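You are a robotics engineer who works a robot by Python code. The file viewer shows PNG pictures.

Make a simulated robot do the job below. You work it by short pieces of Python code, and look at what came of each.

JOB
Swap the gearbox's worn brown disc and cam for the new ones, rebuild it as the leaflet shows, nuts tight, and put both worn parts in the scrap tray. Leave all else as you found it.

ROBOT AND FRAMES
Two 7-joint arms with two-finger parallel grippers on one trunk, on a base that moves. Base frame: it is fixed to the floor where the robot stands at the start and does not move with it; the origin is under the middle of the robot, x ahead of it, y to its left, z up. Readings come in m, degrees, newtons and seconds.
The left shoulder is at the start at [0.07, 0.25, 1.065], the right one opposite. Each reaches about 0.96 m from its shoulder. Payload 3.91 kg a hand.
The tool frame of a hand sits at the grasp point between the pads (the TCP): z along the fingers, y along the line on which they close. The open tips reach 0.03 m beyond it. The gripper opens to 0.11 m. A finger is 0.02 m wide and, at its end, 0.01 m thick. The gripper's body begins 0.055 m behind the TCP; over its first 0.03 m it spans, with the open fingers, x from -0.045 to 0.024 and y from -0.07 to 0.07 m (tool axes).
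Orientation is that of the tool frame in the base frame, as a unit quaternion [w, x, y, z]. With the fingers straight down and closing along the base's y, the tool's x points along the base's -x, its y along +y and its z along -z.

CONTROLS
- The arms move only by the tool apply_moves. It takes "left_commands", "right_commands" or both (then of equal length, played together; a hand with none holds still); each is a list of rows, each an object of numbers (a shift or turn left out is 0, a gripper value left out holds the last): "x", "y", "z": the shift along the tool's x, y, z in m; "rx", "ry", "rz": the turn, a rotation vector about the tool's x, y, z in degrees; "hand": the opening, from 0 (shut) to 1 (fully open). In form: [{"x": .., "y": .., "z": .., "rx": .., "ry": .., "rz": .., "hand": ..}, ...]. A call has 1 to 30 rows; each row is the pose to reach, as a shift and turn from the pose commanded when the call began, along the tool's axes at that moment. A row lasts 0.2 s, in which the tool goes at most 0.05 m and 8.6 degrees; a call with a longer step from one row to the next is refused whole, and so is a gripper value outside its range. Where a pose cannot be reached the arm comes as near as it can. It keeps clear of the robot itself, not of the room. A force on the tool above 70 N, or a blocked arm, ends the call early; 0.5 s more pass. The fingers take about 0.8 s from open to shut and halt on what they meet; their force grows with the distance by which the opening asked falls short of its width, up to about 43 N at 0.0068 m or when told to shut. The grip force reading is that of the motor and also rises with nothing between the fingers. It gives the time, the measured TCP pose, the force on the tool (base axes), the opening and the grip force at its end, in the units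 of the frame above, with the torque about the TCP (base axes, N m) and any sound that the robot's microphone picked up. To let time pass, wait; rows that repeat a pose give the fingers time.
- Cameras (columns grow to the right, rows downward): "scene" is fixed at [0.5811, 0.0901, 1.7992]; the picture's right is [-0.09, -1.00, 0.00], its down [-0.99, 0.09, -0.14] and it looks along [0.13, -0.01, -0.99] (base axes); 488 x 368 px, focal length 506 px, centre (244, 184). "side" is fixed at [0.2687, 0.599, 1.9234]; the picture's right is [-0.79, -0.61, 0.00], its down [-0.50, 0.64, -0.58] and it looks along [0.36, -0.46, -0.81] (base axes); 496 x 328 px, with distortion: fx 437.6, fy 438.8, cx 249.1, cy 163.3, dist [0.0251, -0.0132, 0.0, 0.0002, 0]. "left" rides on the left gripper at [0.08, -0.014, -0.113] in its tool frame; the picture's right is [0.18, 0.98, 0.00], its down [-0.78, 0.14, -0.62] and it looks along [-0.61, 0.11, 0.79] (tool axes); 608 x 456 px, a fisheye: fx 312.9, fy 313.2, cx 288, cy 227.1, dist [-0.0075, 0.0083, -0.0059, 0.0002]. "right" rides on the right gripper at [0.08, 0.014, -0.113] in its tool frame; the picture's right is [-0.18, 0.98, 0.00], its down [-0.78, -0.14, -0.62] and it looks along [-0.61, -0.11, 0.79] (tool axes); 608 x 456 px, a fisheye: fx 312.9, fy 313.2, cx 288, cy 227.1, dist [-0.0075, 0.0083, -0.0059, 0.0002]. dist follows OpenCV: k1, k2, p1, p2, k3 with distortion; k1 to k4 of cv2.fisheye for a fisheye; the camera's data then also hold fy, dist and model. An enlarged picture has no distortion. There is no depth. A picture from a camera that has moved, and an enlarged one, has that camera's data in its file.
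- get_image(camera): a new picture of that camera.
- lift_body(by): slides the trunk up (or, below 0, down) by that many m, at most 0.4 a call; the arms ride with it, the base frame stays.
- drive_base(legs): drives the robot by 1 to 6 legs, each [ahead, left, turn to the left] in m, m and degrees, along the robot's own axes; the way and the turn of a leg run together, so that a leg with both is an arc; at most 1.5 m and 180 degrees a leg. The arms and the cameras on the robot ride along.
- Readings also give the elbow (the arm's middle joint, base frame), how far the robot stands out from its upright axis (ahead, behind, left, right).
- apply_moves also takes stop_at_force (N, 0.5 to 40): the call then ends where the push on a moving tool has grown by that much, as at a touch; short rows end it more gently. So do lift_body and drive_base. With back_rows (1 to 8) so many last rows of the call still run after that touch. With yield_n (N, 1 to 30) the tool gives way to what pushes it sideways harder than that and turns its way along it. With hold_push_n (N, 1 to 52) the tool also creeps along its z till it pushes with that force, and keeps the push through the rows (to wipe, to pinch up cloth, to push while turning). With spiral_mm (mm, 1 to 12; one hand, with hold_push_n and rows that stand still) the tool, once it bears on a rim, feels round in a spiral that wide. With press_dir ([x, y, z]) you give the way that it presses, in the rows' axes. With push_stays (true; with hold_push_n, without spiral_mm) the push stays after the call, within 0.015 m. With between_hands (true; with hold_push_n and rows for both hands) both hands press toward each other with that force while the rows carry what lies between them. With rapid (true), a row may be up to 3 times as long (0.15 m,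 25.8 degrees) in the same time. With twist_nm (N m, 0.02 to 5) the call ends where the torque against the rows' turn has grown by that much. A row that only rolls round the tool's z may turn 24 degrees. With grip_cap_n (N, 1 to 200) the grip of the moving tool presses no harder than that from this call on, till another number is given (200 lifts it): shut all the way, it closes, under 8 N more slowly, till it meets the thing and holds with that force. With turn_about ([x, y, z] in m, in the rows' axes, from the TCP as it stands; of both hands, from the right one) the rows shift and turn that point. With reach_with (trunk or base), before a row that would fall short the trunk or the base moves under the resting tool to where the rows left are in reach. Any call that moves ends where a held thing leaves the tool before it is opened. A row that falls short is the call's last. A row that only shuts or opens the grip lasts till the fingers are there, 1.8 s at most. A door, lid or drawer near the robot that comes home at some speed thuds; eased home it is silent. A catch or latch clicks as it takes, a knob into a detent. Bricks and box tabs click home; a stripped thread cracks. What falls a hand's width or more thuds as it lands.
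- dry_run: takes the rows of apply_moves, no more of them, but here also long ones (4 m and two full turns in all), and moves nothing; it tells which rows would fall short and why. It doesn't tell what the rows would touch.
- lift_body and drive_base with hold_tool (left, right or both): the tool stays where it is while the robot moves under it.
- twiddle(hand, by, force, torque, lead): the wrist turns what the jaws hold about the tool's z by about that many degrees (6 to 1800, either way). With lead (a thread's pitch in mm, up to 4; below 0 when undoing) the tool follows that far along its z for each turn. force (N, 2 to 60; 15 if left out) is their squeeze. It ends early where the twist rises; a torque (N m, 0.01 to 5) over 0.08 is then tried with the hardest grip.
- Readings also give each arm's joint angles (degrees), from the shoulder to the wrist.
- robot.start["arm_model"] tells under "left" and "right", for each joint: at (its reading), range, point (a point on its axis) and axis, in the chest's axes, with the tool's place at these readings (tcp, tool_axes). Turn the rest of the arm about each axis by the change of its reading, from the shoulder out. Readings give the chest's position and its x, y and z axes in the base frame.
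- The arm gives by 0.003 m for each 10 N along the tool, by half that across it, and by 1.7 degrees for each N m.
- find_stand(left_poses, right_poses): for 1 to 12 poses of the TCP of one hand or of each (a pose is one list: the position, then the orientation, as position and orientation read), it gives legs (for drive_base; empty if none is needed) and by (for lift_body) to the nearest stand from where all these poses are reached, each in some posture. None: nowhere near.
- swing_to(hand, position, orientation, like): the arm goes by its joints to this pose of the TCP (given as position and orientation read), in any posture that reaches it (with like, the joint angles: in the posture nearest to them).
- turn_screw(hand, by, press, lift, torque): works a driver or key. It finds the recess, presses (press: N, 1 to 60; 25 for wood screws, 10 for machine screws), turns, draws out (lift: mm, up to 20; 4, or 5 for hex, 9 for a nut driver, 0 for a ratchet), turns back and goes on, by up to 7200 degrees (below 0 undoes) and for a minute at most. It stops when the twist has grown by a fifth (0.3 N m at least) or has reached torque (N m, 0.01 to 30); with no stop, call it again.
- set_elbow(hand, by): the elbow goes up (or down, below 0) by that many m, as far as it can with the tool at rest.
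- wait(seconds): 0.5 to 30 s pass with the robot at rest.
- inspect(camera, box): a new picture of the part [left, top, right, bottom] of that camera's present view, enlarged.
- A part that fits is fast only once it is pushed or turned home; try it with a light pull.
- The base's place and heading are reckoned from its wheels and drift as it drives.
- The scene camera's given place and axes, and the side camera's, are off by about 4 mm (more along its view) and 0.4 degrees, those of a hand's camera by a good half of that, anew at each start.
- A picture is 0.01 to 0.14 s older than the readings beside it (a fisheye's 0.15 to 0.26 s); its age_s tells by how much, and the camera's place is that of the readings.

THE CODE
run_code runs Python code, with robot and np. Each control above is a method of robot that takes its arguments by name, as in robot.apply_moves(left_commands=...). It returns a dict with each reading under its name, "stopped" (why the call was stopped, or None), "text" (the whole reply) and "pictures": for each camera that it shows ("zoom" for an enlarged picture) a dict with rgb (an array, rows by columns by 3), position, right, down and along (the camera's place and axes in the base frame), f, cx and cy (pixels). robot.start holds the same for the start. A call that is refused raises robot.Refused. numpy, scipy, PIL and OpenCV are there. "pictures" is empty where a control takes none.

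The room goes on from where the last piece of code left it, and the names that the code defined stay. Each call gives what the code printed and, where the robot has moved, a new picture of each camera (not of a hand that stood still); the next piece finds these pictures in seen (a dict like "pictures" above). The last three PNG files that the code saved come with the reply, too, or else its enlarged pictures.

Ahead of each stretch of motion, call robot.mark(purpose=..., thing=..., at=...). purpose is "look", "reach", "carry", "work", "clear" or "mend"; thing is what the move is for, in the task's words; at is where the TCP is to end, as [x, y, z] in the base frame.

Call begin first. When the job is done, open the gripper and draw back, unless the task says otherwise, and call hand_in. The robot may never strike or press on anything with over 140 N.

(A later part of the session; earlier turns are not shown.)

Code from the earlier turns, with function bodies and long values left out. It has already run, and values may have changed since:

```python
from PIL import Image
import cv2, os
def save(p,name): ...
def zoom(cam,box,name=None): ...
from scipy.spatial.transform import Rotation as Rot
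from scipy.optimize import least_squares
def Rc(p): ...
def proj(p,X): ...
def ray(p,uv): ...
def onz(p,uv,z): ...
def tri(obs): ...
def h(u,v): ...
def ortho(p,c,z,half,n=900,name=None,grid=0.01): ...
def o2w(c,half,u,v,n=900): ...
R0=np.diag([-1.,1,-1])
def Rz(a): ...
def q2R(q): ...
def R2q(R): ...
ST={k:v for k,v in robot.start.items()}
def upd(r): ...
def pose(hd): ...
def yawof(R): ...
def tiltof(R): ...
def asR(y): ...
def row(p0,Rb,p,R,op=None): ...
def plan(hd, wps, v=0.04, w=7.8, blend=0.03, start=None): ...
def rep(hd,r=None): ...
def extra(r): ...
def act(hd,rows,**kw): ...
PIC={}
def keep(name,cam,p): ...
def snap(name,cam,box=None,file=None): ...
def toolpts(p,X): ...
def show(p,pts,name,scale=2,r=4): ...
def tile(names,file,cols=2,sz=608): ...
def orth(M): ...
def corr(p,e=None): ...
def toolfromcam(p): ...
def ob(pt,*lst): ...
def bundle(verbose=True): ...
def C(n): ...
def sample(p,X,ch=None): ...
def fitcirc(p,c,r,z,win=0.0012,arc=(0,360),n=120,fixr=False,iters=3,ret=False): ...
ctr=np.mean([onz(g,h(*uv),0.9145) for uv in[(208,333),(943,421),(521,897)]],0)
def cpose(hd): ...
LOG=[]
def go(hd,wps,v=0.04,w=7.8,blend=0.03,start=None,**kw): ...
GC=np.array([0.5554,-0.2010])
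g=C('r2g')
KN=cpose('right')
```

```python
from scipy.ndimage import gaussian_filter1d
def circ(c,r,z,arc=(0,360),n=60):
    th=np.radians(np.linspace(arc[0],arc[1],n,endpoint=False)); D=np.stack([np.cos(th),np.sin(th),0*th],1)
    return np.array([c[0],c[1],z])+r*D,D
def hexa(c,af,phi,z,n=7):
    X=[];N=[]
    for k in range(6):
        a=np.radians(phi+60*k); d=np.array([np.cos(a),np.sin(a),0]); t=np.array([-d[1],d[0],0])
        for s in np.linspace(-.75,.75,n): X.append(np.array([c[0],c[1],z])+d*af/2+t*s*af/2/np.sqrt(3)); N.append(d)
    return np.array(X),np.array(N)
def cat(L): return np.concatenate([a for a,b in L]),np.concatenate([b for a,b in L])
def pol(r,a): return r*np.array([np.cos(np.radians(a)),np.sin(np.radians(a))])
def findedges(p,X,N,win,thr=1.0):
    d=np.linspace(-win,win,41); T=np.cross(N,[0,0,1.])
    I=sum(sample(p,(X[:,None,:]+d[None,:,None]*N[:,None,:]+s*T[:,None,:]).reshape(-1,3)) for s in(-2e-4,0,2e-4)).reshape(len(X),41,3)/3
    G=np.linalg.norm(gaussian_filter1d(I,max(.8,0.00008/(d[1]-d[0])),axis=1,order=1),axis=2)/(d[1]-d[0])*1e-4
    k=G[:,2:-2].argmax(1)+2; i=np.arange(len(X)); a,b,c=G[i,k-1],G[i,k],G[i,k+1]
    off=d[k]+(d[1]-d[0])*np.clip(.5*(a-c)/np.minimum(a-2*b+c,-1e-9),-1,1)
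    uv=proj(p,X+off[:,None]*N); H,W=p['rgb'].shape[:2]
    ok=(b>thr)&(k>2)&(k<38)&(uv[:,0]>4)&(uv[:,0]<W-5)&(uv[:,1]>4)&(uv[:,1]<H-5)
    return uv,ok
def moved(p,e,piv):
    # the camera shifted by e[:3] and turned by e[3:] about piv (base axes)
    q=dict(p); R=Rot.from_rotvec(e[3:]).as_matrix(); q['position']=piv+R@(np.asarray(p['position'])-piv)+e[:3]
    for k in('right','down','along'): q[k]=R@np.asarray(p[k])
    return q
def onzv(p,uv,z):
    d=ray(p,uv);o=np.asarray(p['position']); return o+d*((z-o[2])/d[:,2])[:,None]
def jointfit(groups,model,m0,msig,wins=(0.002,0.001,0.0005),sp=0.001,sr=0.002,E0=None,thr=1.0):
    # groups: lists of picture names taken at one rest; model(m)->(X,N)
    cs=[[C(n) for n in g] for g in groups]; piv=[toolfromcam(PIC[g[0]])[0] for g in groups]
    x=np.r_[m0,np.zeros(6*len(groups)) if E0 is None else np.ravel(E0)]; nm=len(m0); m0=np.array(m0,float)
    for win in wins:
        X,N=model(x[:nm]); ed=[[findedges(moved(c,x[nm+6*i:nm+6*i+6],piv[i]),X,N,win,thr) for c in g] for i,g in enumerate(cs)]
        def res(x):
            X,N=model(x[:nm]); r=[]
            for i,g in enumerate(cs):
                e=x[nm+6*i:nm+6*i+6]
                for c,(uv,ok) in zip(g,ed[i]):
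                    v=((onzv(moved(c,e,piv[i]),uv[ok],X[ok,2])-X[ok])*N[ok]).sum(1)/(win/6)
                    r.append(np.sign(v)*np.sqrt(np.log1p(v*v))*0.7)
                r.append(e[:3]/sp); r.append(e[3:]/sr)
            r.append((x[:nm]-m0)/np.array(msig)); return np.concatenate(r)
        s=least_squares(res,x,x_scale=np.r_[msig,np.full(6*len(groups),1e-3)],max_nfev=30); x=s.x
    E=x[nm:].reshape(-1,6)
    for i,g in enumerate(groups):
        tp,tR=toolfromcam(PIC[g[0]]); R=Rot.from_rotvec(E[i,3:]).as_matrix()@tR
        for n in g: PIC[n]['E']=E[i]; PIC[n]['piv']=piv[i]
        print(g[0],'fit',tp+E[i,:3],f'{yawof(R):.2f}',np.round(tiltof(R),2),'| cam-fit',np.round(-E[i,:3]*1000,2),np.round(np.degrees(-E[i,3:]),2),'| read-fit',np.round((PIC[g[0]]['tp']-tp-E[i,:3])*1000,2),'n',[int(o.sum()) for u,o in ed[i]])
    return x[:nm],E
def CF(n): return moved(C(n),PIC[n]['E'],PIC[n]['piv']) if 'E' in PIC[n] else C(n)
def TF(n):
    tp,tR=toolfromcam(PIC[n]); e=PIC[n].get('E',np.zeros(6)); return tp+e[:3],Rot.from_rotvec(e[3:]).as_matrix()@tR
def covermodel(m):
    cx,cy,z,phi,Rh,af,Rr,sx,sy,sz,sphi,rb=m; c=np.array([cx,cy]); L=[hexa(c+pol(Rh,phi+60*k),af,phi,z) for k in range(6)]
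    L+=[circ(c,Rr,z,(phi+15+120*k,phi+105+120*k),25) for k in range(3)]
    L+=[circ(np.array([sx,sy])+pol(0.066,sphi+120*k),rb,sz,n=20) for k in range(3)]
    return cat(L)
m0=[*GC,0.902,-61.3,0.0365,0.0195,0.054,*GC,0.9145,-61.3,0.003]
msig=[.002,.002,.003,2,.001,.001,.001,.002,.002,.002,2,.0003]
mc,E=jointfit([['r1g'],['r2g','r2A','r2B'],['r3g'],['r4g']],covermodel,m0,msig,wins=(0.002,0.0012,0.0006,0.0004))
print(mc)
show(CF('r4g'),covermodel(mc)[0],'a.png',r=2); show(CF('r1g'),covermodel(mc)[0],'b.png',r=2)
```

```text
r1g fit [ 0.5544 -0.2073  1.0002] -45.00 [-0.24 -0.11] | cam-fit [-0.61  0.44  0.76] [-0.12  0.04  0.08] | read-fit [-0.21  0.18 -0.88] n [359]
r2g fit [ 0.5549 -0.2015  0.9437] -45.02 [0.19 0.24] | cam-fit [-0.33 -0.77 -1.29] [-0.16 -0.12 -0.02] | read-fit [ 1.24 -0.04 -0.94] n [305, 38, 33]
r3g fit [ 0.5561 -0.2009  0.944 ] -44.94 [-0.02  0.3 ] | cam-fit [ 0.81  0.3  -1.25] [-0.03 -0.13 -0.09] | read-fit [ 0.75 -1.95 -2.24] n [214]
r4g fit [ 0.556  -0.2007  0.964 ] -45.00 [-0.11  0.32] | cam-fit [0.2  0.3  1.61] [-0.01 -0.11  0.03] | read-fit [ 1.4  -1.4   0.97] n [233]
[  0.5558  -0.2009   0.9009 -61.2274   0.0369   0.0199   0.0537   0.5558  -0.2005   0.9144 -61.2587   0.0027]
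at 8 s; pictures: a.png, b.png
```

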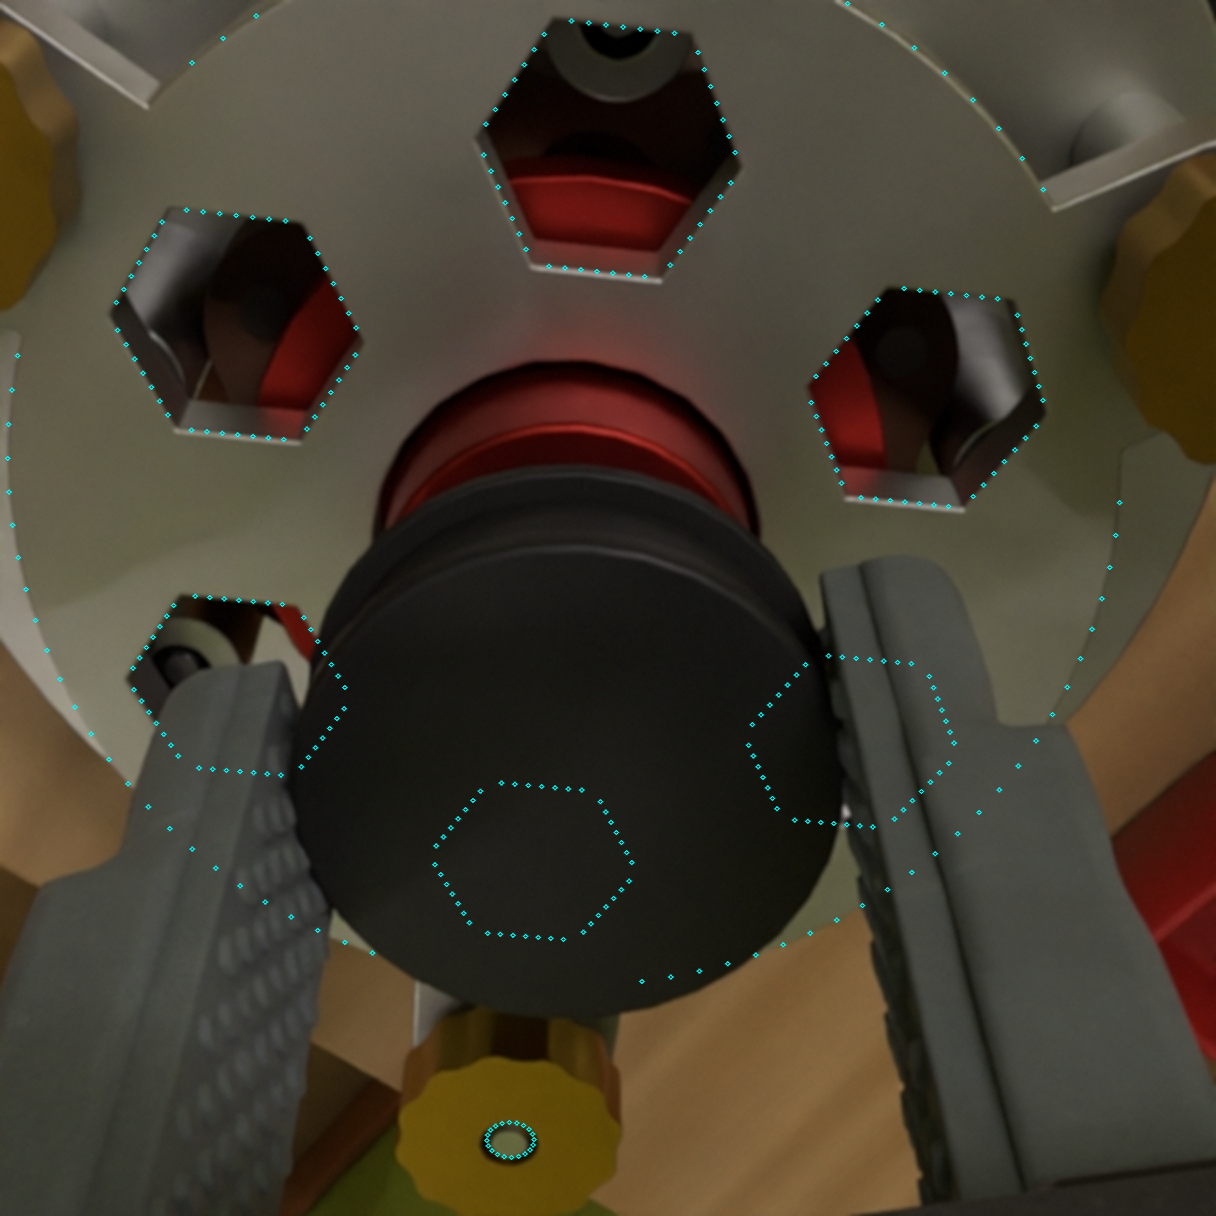

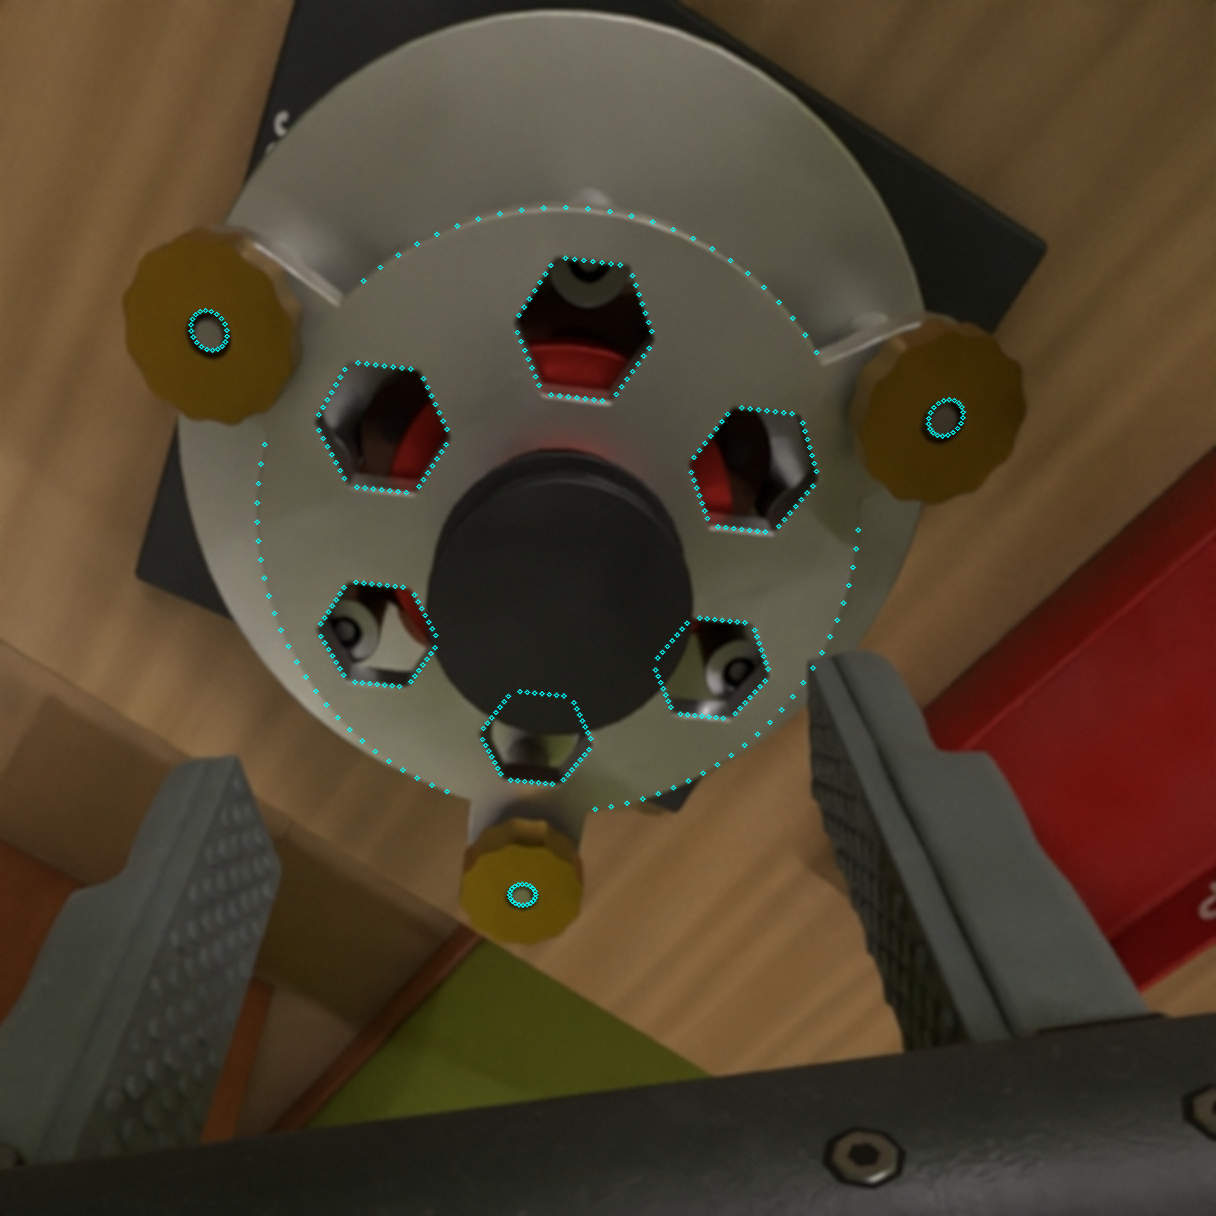

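```python
def withtilt(yaw,tx,ty): return Rot.from_rotvec(np.radians([ty,-tx,0])).as_matrix()@asR(yaw)
print(tiltof(withtilt(-45,0.1,0.3)))
CMD={'right':[np.array([0.556,-0.2007,0.9648]),withtilt(-45.0,0.08,0.3)],'left':[(pose('left')[0]+toolfromcam(PIC['zl1'])[0]+robot.start['left_position'])/3,R0.copy()]}
def fuse(hd,k=0.3):
    p,R=cpose(hd); p2,R2=pose(hd); m=(p+p2)/2; d=m-CMD[hd][0]
    dr=(Rot.from_matrix(R@CMD[hd][1].T).as_rotvec()+Rot.from_matrix(R2@CMD[hd][1].T).as_rotvec())/2
    CMD[hd][0]=CMD[hd][0]+k*d
    print(f'   est {CMD[hd][0]} meas-chain mm {np.round(d*1000,1)} deg {np.round(np.degrees(dr),2)}'); return d,dr
def chain(hd,rw):
    p,R=CMD[hd]; CMD[hd]=[p+R@np.array([rw.get(k,0) for k in'xyz']),R@Rot.from_rotvec([rw.get(k,0) for k in('rx','ry','rz')],degrees=True).as_matrix()]
def extra(r):
    for l in r['text'].split('\n'):
        if not l.startswith(('t:','left_','right_','trunk travel','robot x','stands out','chest')) and 'joints allow' not in l: print('  >',l)
def act(hd,rows,**kw):
    r=upd(robot.apply_moves(**{hd+'_commands':rows},**kw)); rep(hd); extra(r)
    chain(hd,rows[-1]); soft=r['stopped'] or 'hold_push_n' in kw or 'yield_n' in kw
    fuse(hd,1.0 if soft else 0.3); return r
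def pl(hd,wps,**kw): return plan(hd,wps,start=tuple(CMD[hd]),**kw)
def go(hd,wps,v=0.04,w=7.8,blend=0.03,**kw): return act(hd,pl(hd,wps,v=v,w=w,blend=blend),**kw)
def go2(lw,rw,lk={},rk={},ldelay=0,rdelay=0,**kw):
    a=[{}]*ldelay+pl('left',lw,**lk); b=[{}]*rdelay+pl('right',rw,**rk); a=[x or dict(x=0.) for x in a]; b=[x or dict(x=0.) for x in b]
    n=max(len(a),len(b)); a+=[a[-1]]*(n-len(a)); b+=[b[-1]]*(n-len(b))
    r=upd(robot.apply_moves(left_commands=a,right_commands=b,**kw)); extra(r)
    for hd,x in(('left',a),('right',b)): rep(hd); chain(hd,x[-1]); fuse(hd,1.0 if r['stopped'] else 0.3)
    return r
KNOB_P=np.array([0.485,0.052])
lw=[((0.535,0.32,0.975),-40,None)]
rw=[((0.556,-0.2007,0.99),-45),((*KNOB_P,0.975),-45),((*KNOB_P,0.858),-45)]
rw=[((0.556,-0.2007,0.985),-45),((0.51,-0.04,0.985),-45),((*KNOB_P,0.91),-45),((*KNOB_P,0.858),-45)]
print(robot.dry_run(left_commands=pl('left',lw))['text'])
robot.mark(purpose='carry',thing='black knob to the mat',at=[*KNOB_P,0.841])
go2(lw,rw)
print(ST['left_joint angles'],ST['right_joint angles'])
snap('l1','left'); snap('r5','right'); snap('l1d','left',[210,20,370,180],'a.png'); snap('r5m','right',[160,20,440,300],'b.png');
```

```text
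[0.1 0.3]
every row is in reach
l t=11.0 p=[0.5353 0.3214 0.9763] yaw=-39.88 tilt=[-0.29 -0.14] F=[-1.4, 0.7, 0.6] T=[-0.01, 0.02, 0.0] op=0.1097 g=0.2 stop=None
   est [0.5349 0.3204 0.9754] meas-chain mm [-0.3  1.3  1.4] deg [-0.13  0.3   0.14]
r t=11.0 p=[0.4884 0.0523 0.857 ] yaw=-45.03 tilt=[ 0.06 -0.15] F=[-0.2, -0.6, 0.3] T=[0.0, 0.01, -0.01] op=0.0429 g=25.9 stop=None
   est [0.4858 0.0523 0.8578] meas-chain mm [ 2.7  1.  -0.7] deg [-0.21 -0.04  0.01]
[91.0, 59.6, -75.8, 109.7, 95.7, -104.1, 11.0] [88.5, 12.7, -91.3, 102.9, -92.0, 88.9, -44.8]
at 11 s; pictures: scene, right, left, side, a.png, b.png
```

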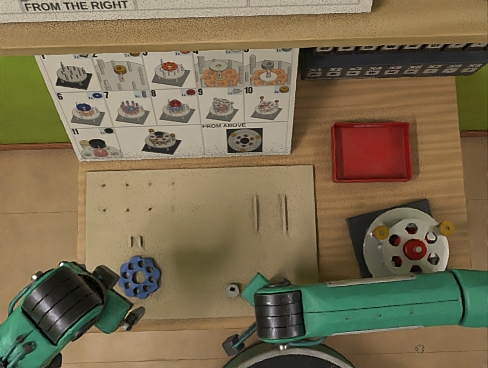

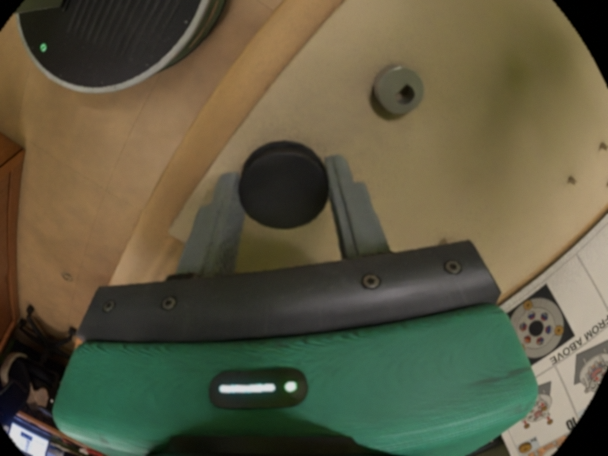

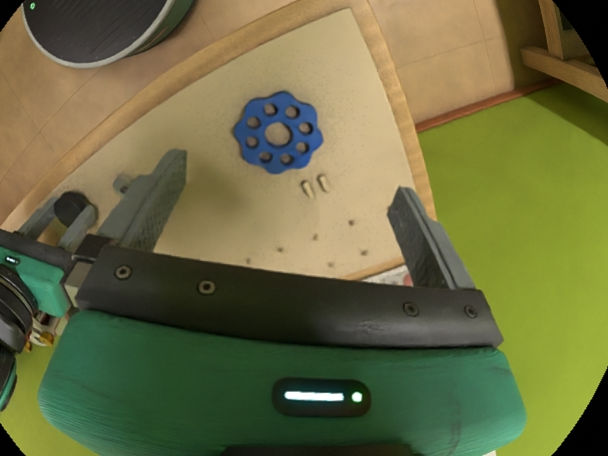

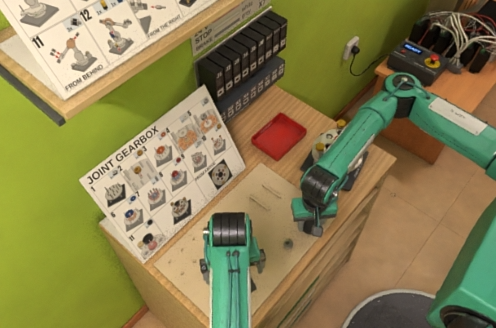

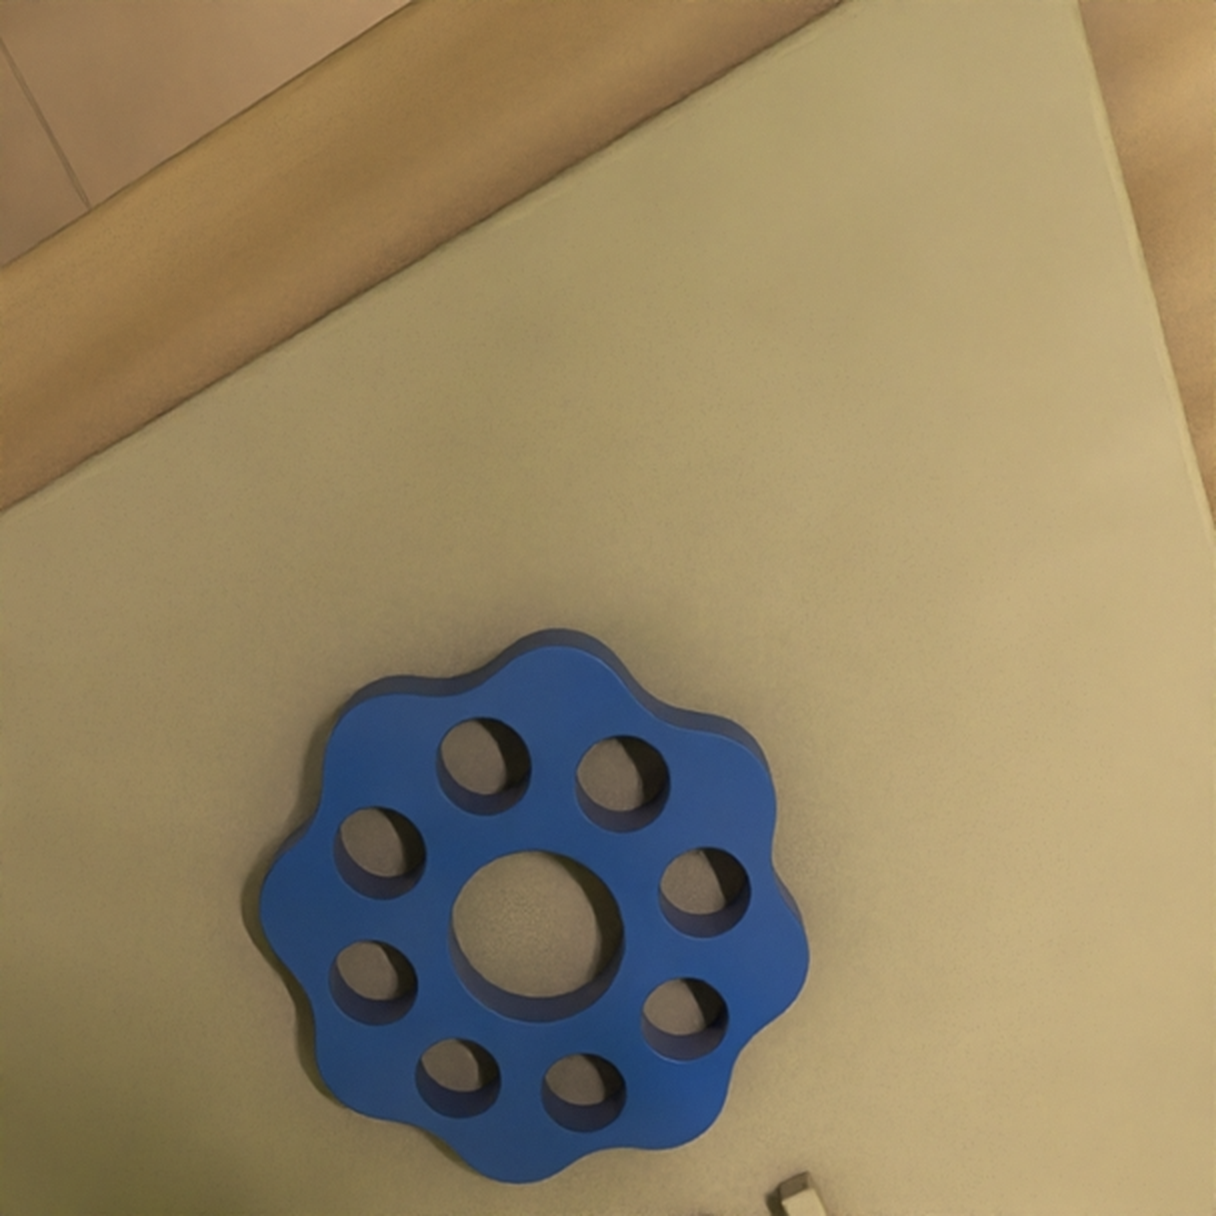

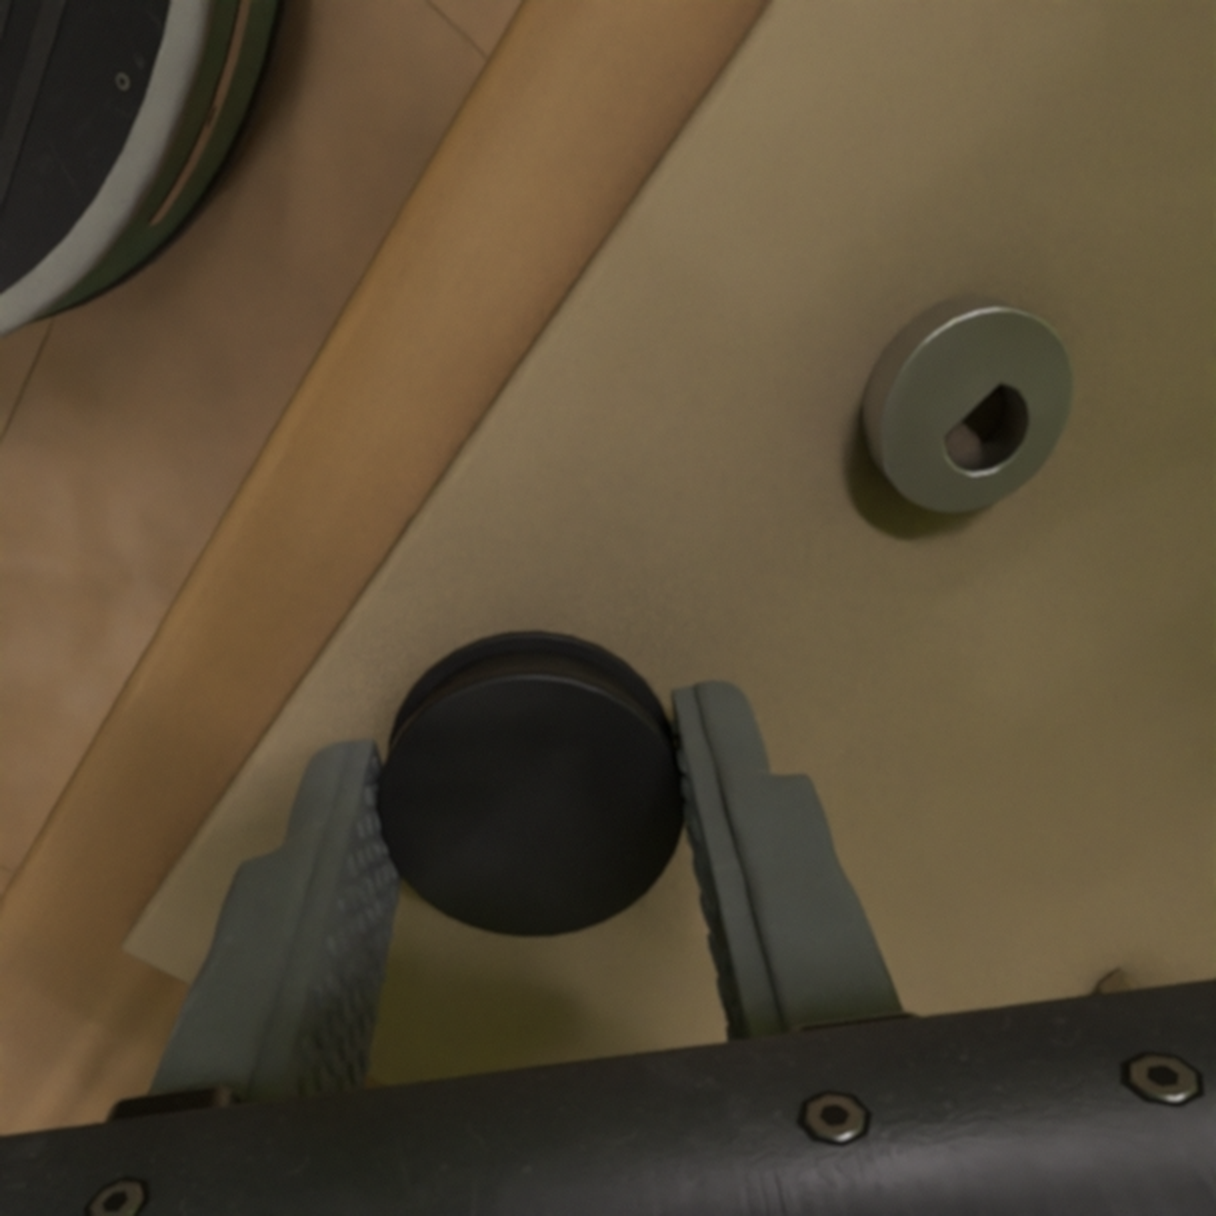

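```python
snap('l1p','left',[220,160,420,300]); snap('l1c','left',[225,85,335,185]); snap('s5g','scene',[365,205,455,285]); snap('s5m','scene',[100,240,260,320])
def down(hd,d,step=0.004,f=3,**kw):
    n=int(np.ceil(d/step)); p,R=CMD[hd]
    return act(hd,[row(p,R,p-[0,0,d*(i+1)/n],R) for i in range(n)],stop_at_force=f,**kw)
down('right',0.024)
snap('r6m','right',[160,20,440,300],'a.png');
save(PIC['s5g'],'b.png')
```

```text
r t=12.8 p=[0.4872 0.0504 0.8386] yaw=-45.03 tilt=[ 0.06 -0.15] F=[0.4, -0.4, 0.6] T=[0.02, -0.04, -0.04] op=0.0429 g=25.4 stop=stopped in row 6 (right hand): the force on the tool changed by as much as was asked; the commanded pose now lies on the row's line, as far along as the tool got
  > stopped in row 6 (right hand): the force on the tool changed by as much as was asked; the commanded pose now lies on the row's line, as far along as the tool got
   est [0.4869 0.0515 0.8388] meas-chain mm [ 1.1 -0.8  5. ] deg [-0.21 -0.02 -0.06]
at 13 s; pictures: scene, right, side, a.png, b.png
```

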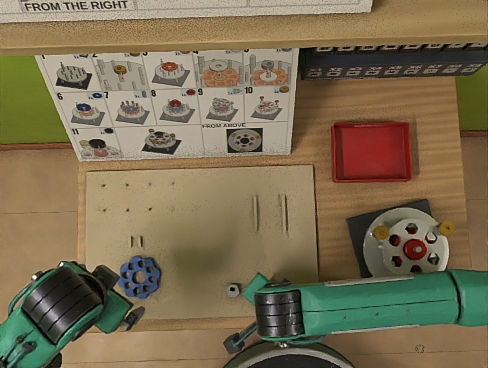

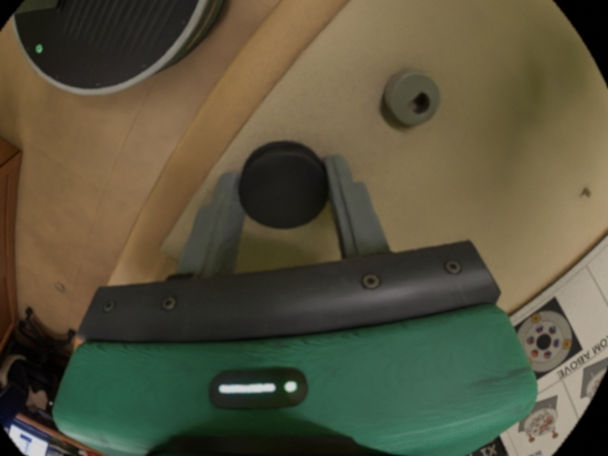

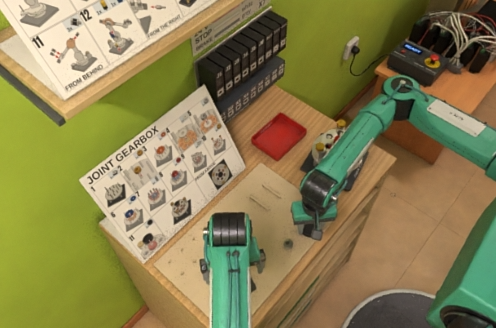

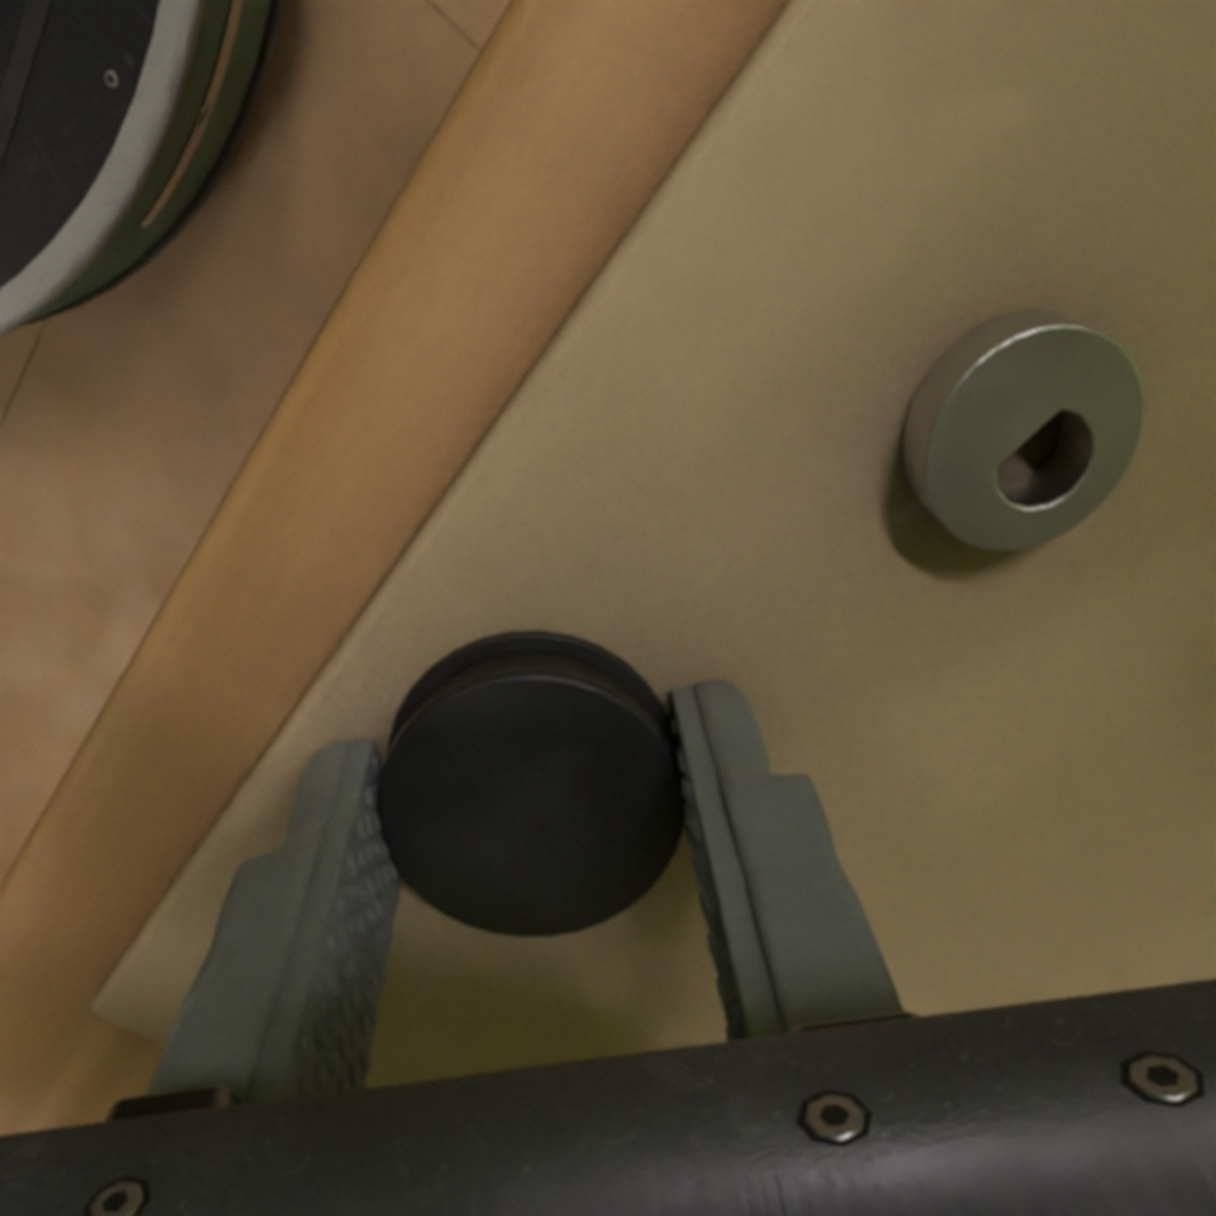

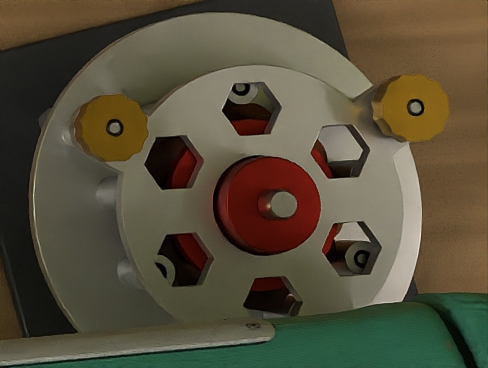

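```python
KNOB_AT=CMD['right'][0].copy()
GC=np.array([0.5558,-0.2007]); PHI=-61.25
STUD={'C':GC+pol(0.066,PHI),'B':GC+pol(0.066,PHI+120),'A':GC+pol(0.066,PHI+240)}; print(STUD)
def opn(hd,op,n=2): return act(hd,[dict(hand=op/0.11)]*n)
def release_go(hd,op,wps,**kw):
    ST[hd+'_opening']=op
    rows=[dict(hand=op/0.11)]+pl(hd,wps,**kw)
    return act(hd,rows)
robot.mark(purpose='clear',thing='black knob',at=[*KNOB_AT[:2],0.88])
act('right',[dict(hand=0.055/0.11)])
robot.mark(purpose='reach',thing='first nut',at=[*STUD['B'],0.935])
p=CMD['right'][0]
go('right',[((p[0],p[1],0.90),-45,0.055),((0.55,-0.05,0.985),-70,0.048),((*STUD['B'],0.985),-90,0.04),((*STUD['B'],0.962),-90,0.04)])
print(ST['right_joint angles'])
snap('r7g','right',[160,60,440,340],'a.png'); snap('r7n','right',[245,110,325,190],'b.png')
sg=np.array(msig)*1e-3
_=jointfit([['r7g','r7n']],covermodel,mc,sg,wins=(0.003,0.0015,0.0006,0.0004))
```

```text
{'C': array([ 0.5875, -0.2586]), 'B': array([ 0.59  , -0.1443]), 'A': array([ 0.4898, -0.1993])}
r t=13.4 p=[0.4876 0.0507 0.8386] yaw=-45.03 tilt=[ 0.02 -0.26] F=[0.7, 0.0, -0.1] T=[-0.01, 0.0, 0.0] op=0.055 g=0.2 stop=None
   est [0.4871 0.0514 0.8387] meas-chain mm [ 0.7 -0.3 -0. ] deg [-0.28 -0.02 -0.07]
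r t=16.0 p=[ 0.5878 -0.1445  0.9624] yaw=-90.16 tilt=[ 0.49 -0.32] F=[1.6, 0.4, -0.3] T=[0.03, 0.02, -0.02] op=0.0408 g=0.1 stop=None
   est [ 0.5895 -0.1442  0.9623] meas-chain mm [-1.9  0.3  0.8] deg [-0.32 -0.39 -0.08]
[97.1, 35.4, -86.3, 99.0, -83.6, 96.8, -25.8]
r7g fit [ 0.5882 -0.1436  0.9676] -90.16 [ 0.15 -0.19] | cam-fit [ 0.21  0.2  -4.37] [-0.12 -0.14  0.17] | read-fit [-0.38 -0.87 -5.24] n [282, 47]
at 16 s; pictures: scene, right, side, a.png, b.png
```

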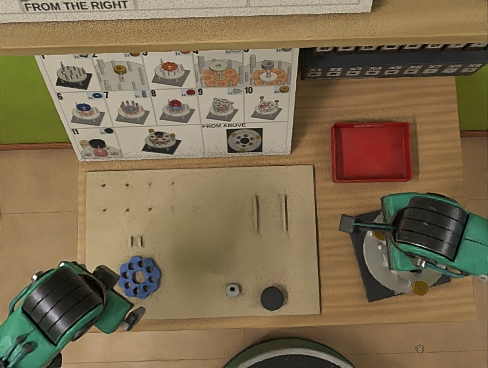

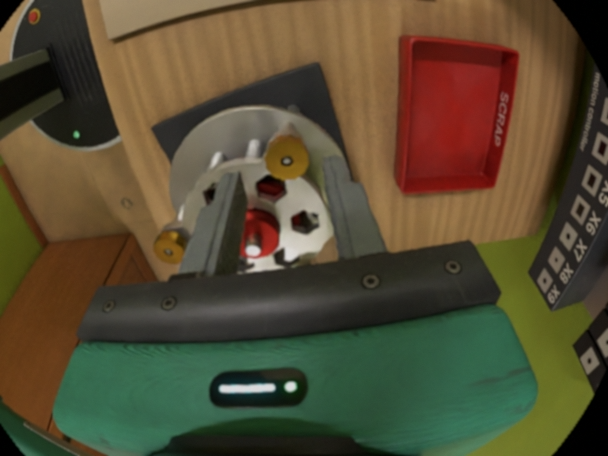

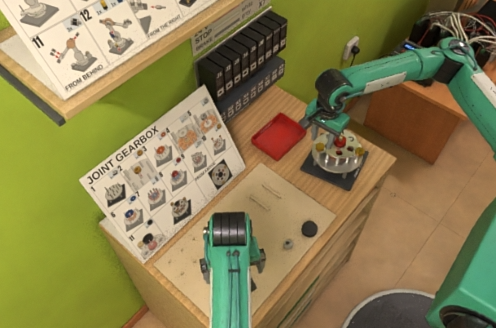

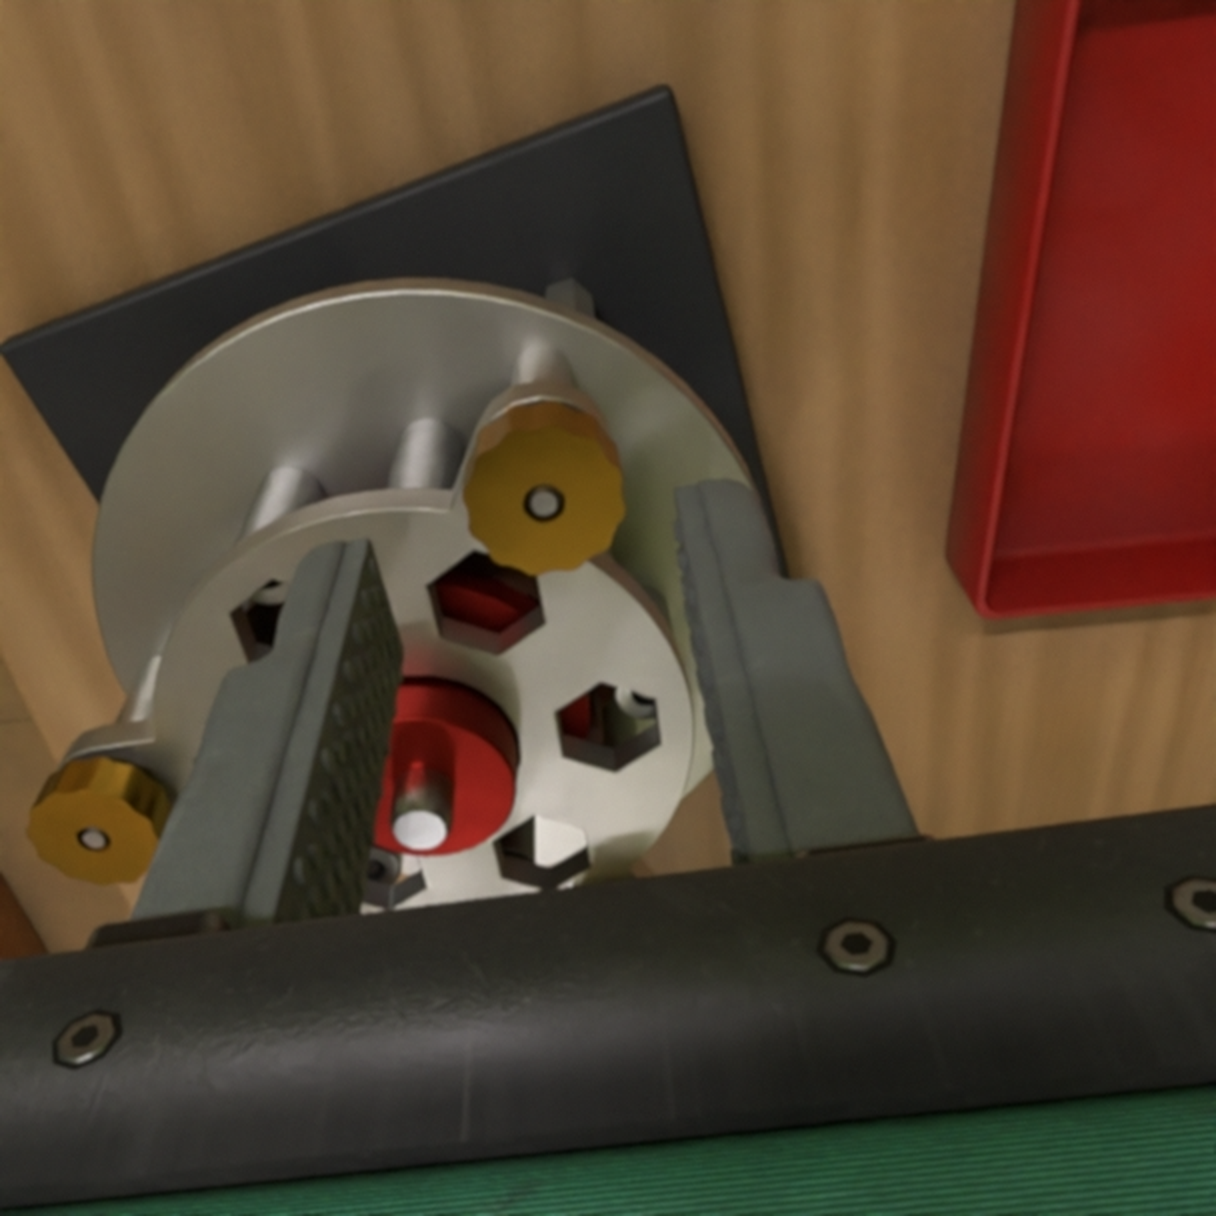

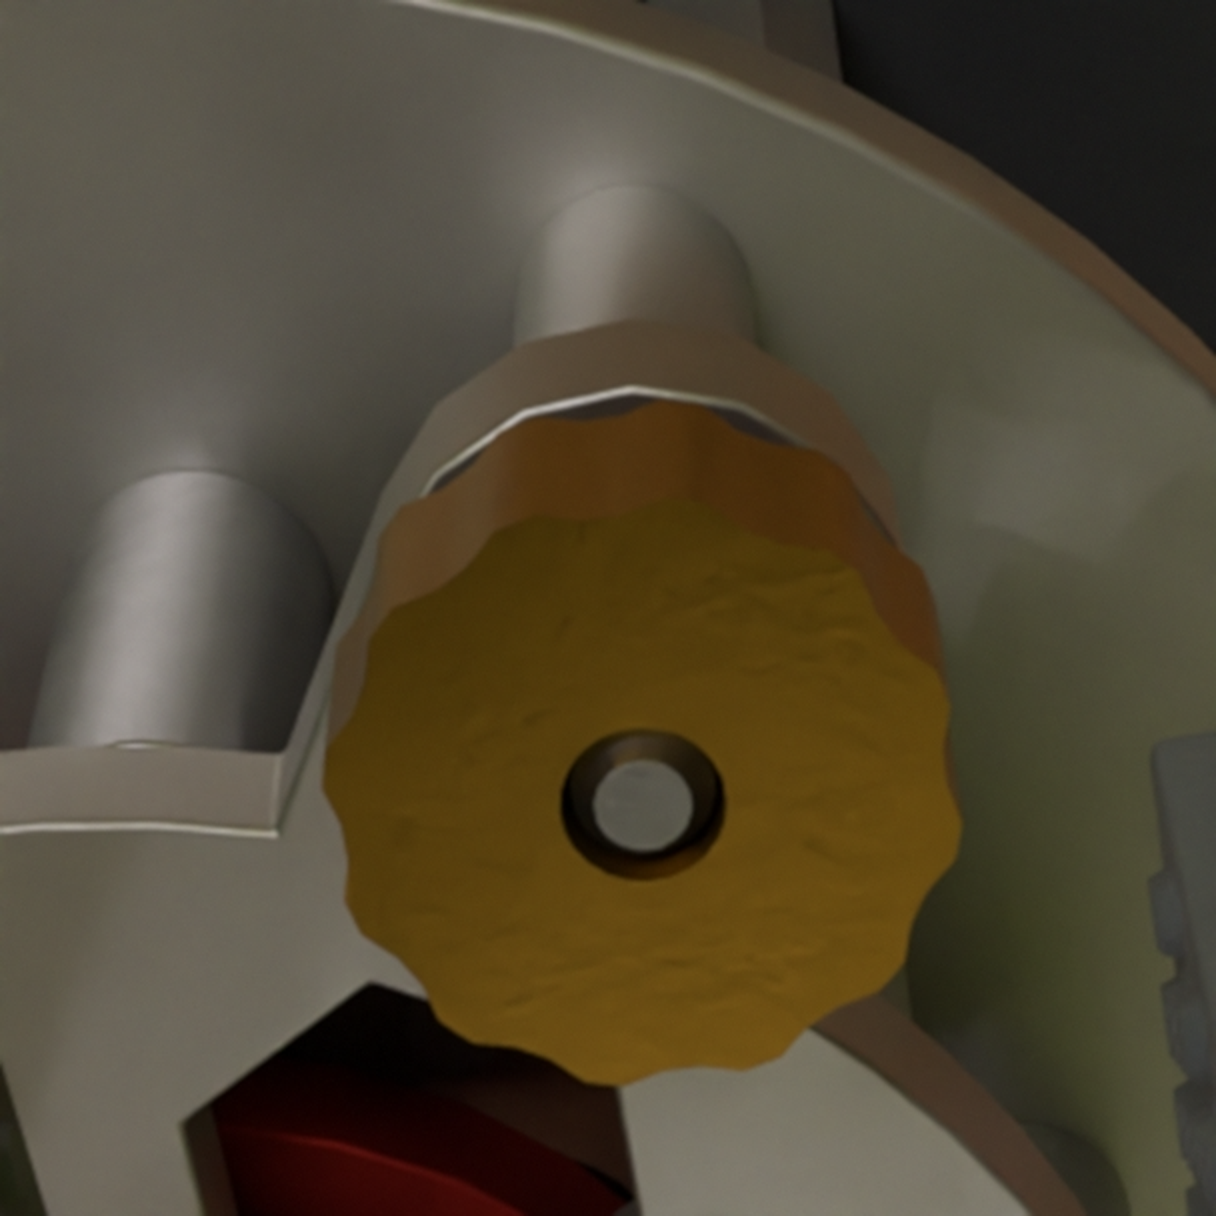

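```python
show(CF('r7g'),covermodel(mc)[0],'a.png',r=2); show(C('r7g'),covermodel(mc)[0],'b.png',r=2)
g=C('r7g'); n=C('r7n')
print(onz(n,h(643,805),0.9145),onz(g,h(94,838),0.9145),onz(g,h(543,503),0.9145))
for z in (0.910,0.9145): 
    a,b=onz(g,h(94,838),z),onz(g,h(543,503),z); print(z,np.linalg.norm(a-b))
```

```text
[ 0.5906 -0.1426  0.9145] [ 0.4937 -0.1959  0.9145] [ 0.5905 -0.1424  0.9145]
0.91 0.11371726566842465
0.9145 0.11057053566285878
at 16 s; pictures: a.png, b.png
```

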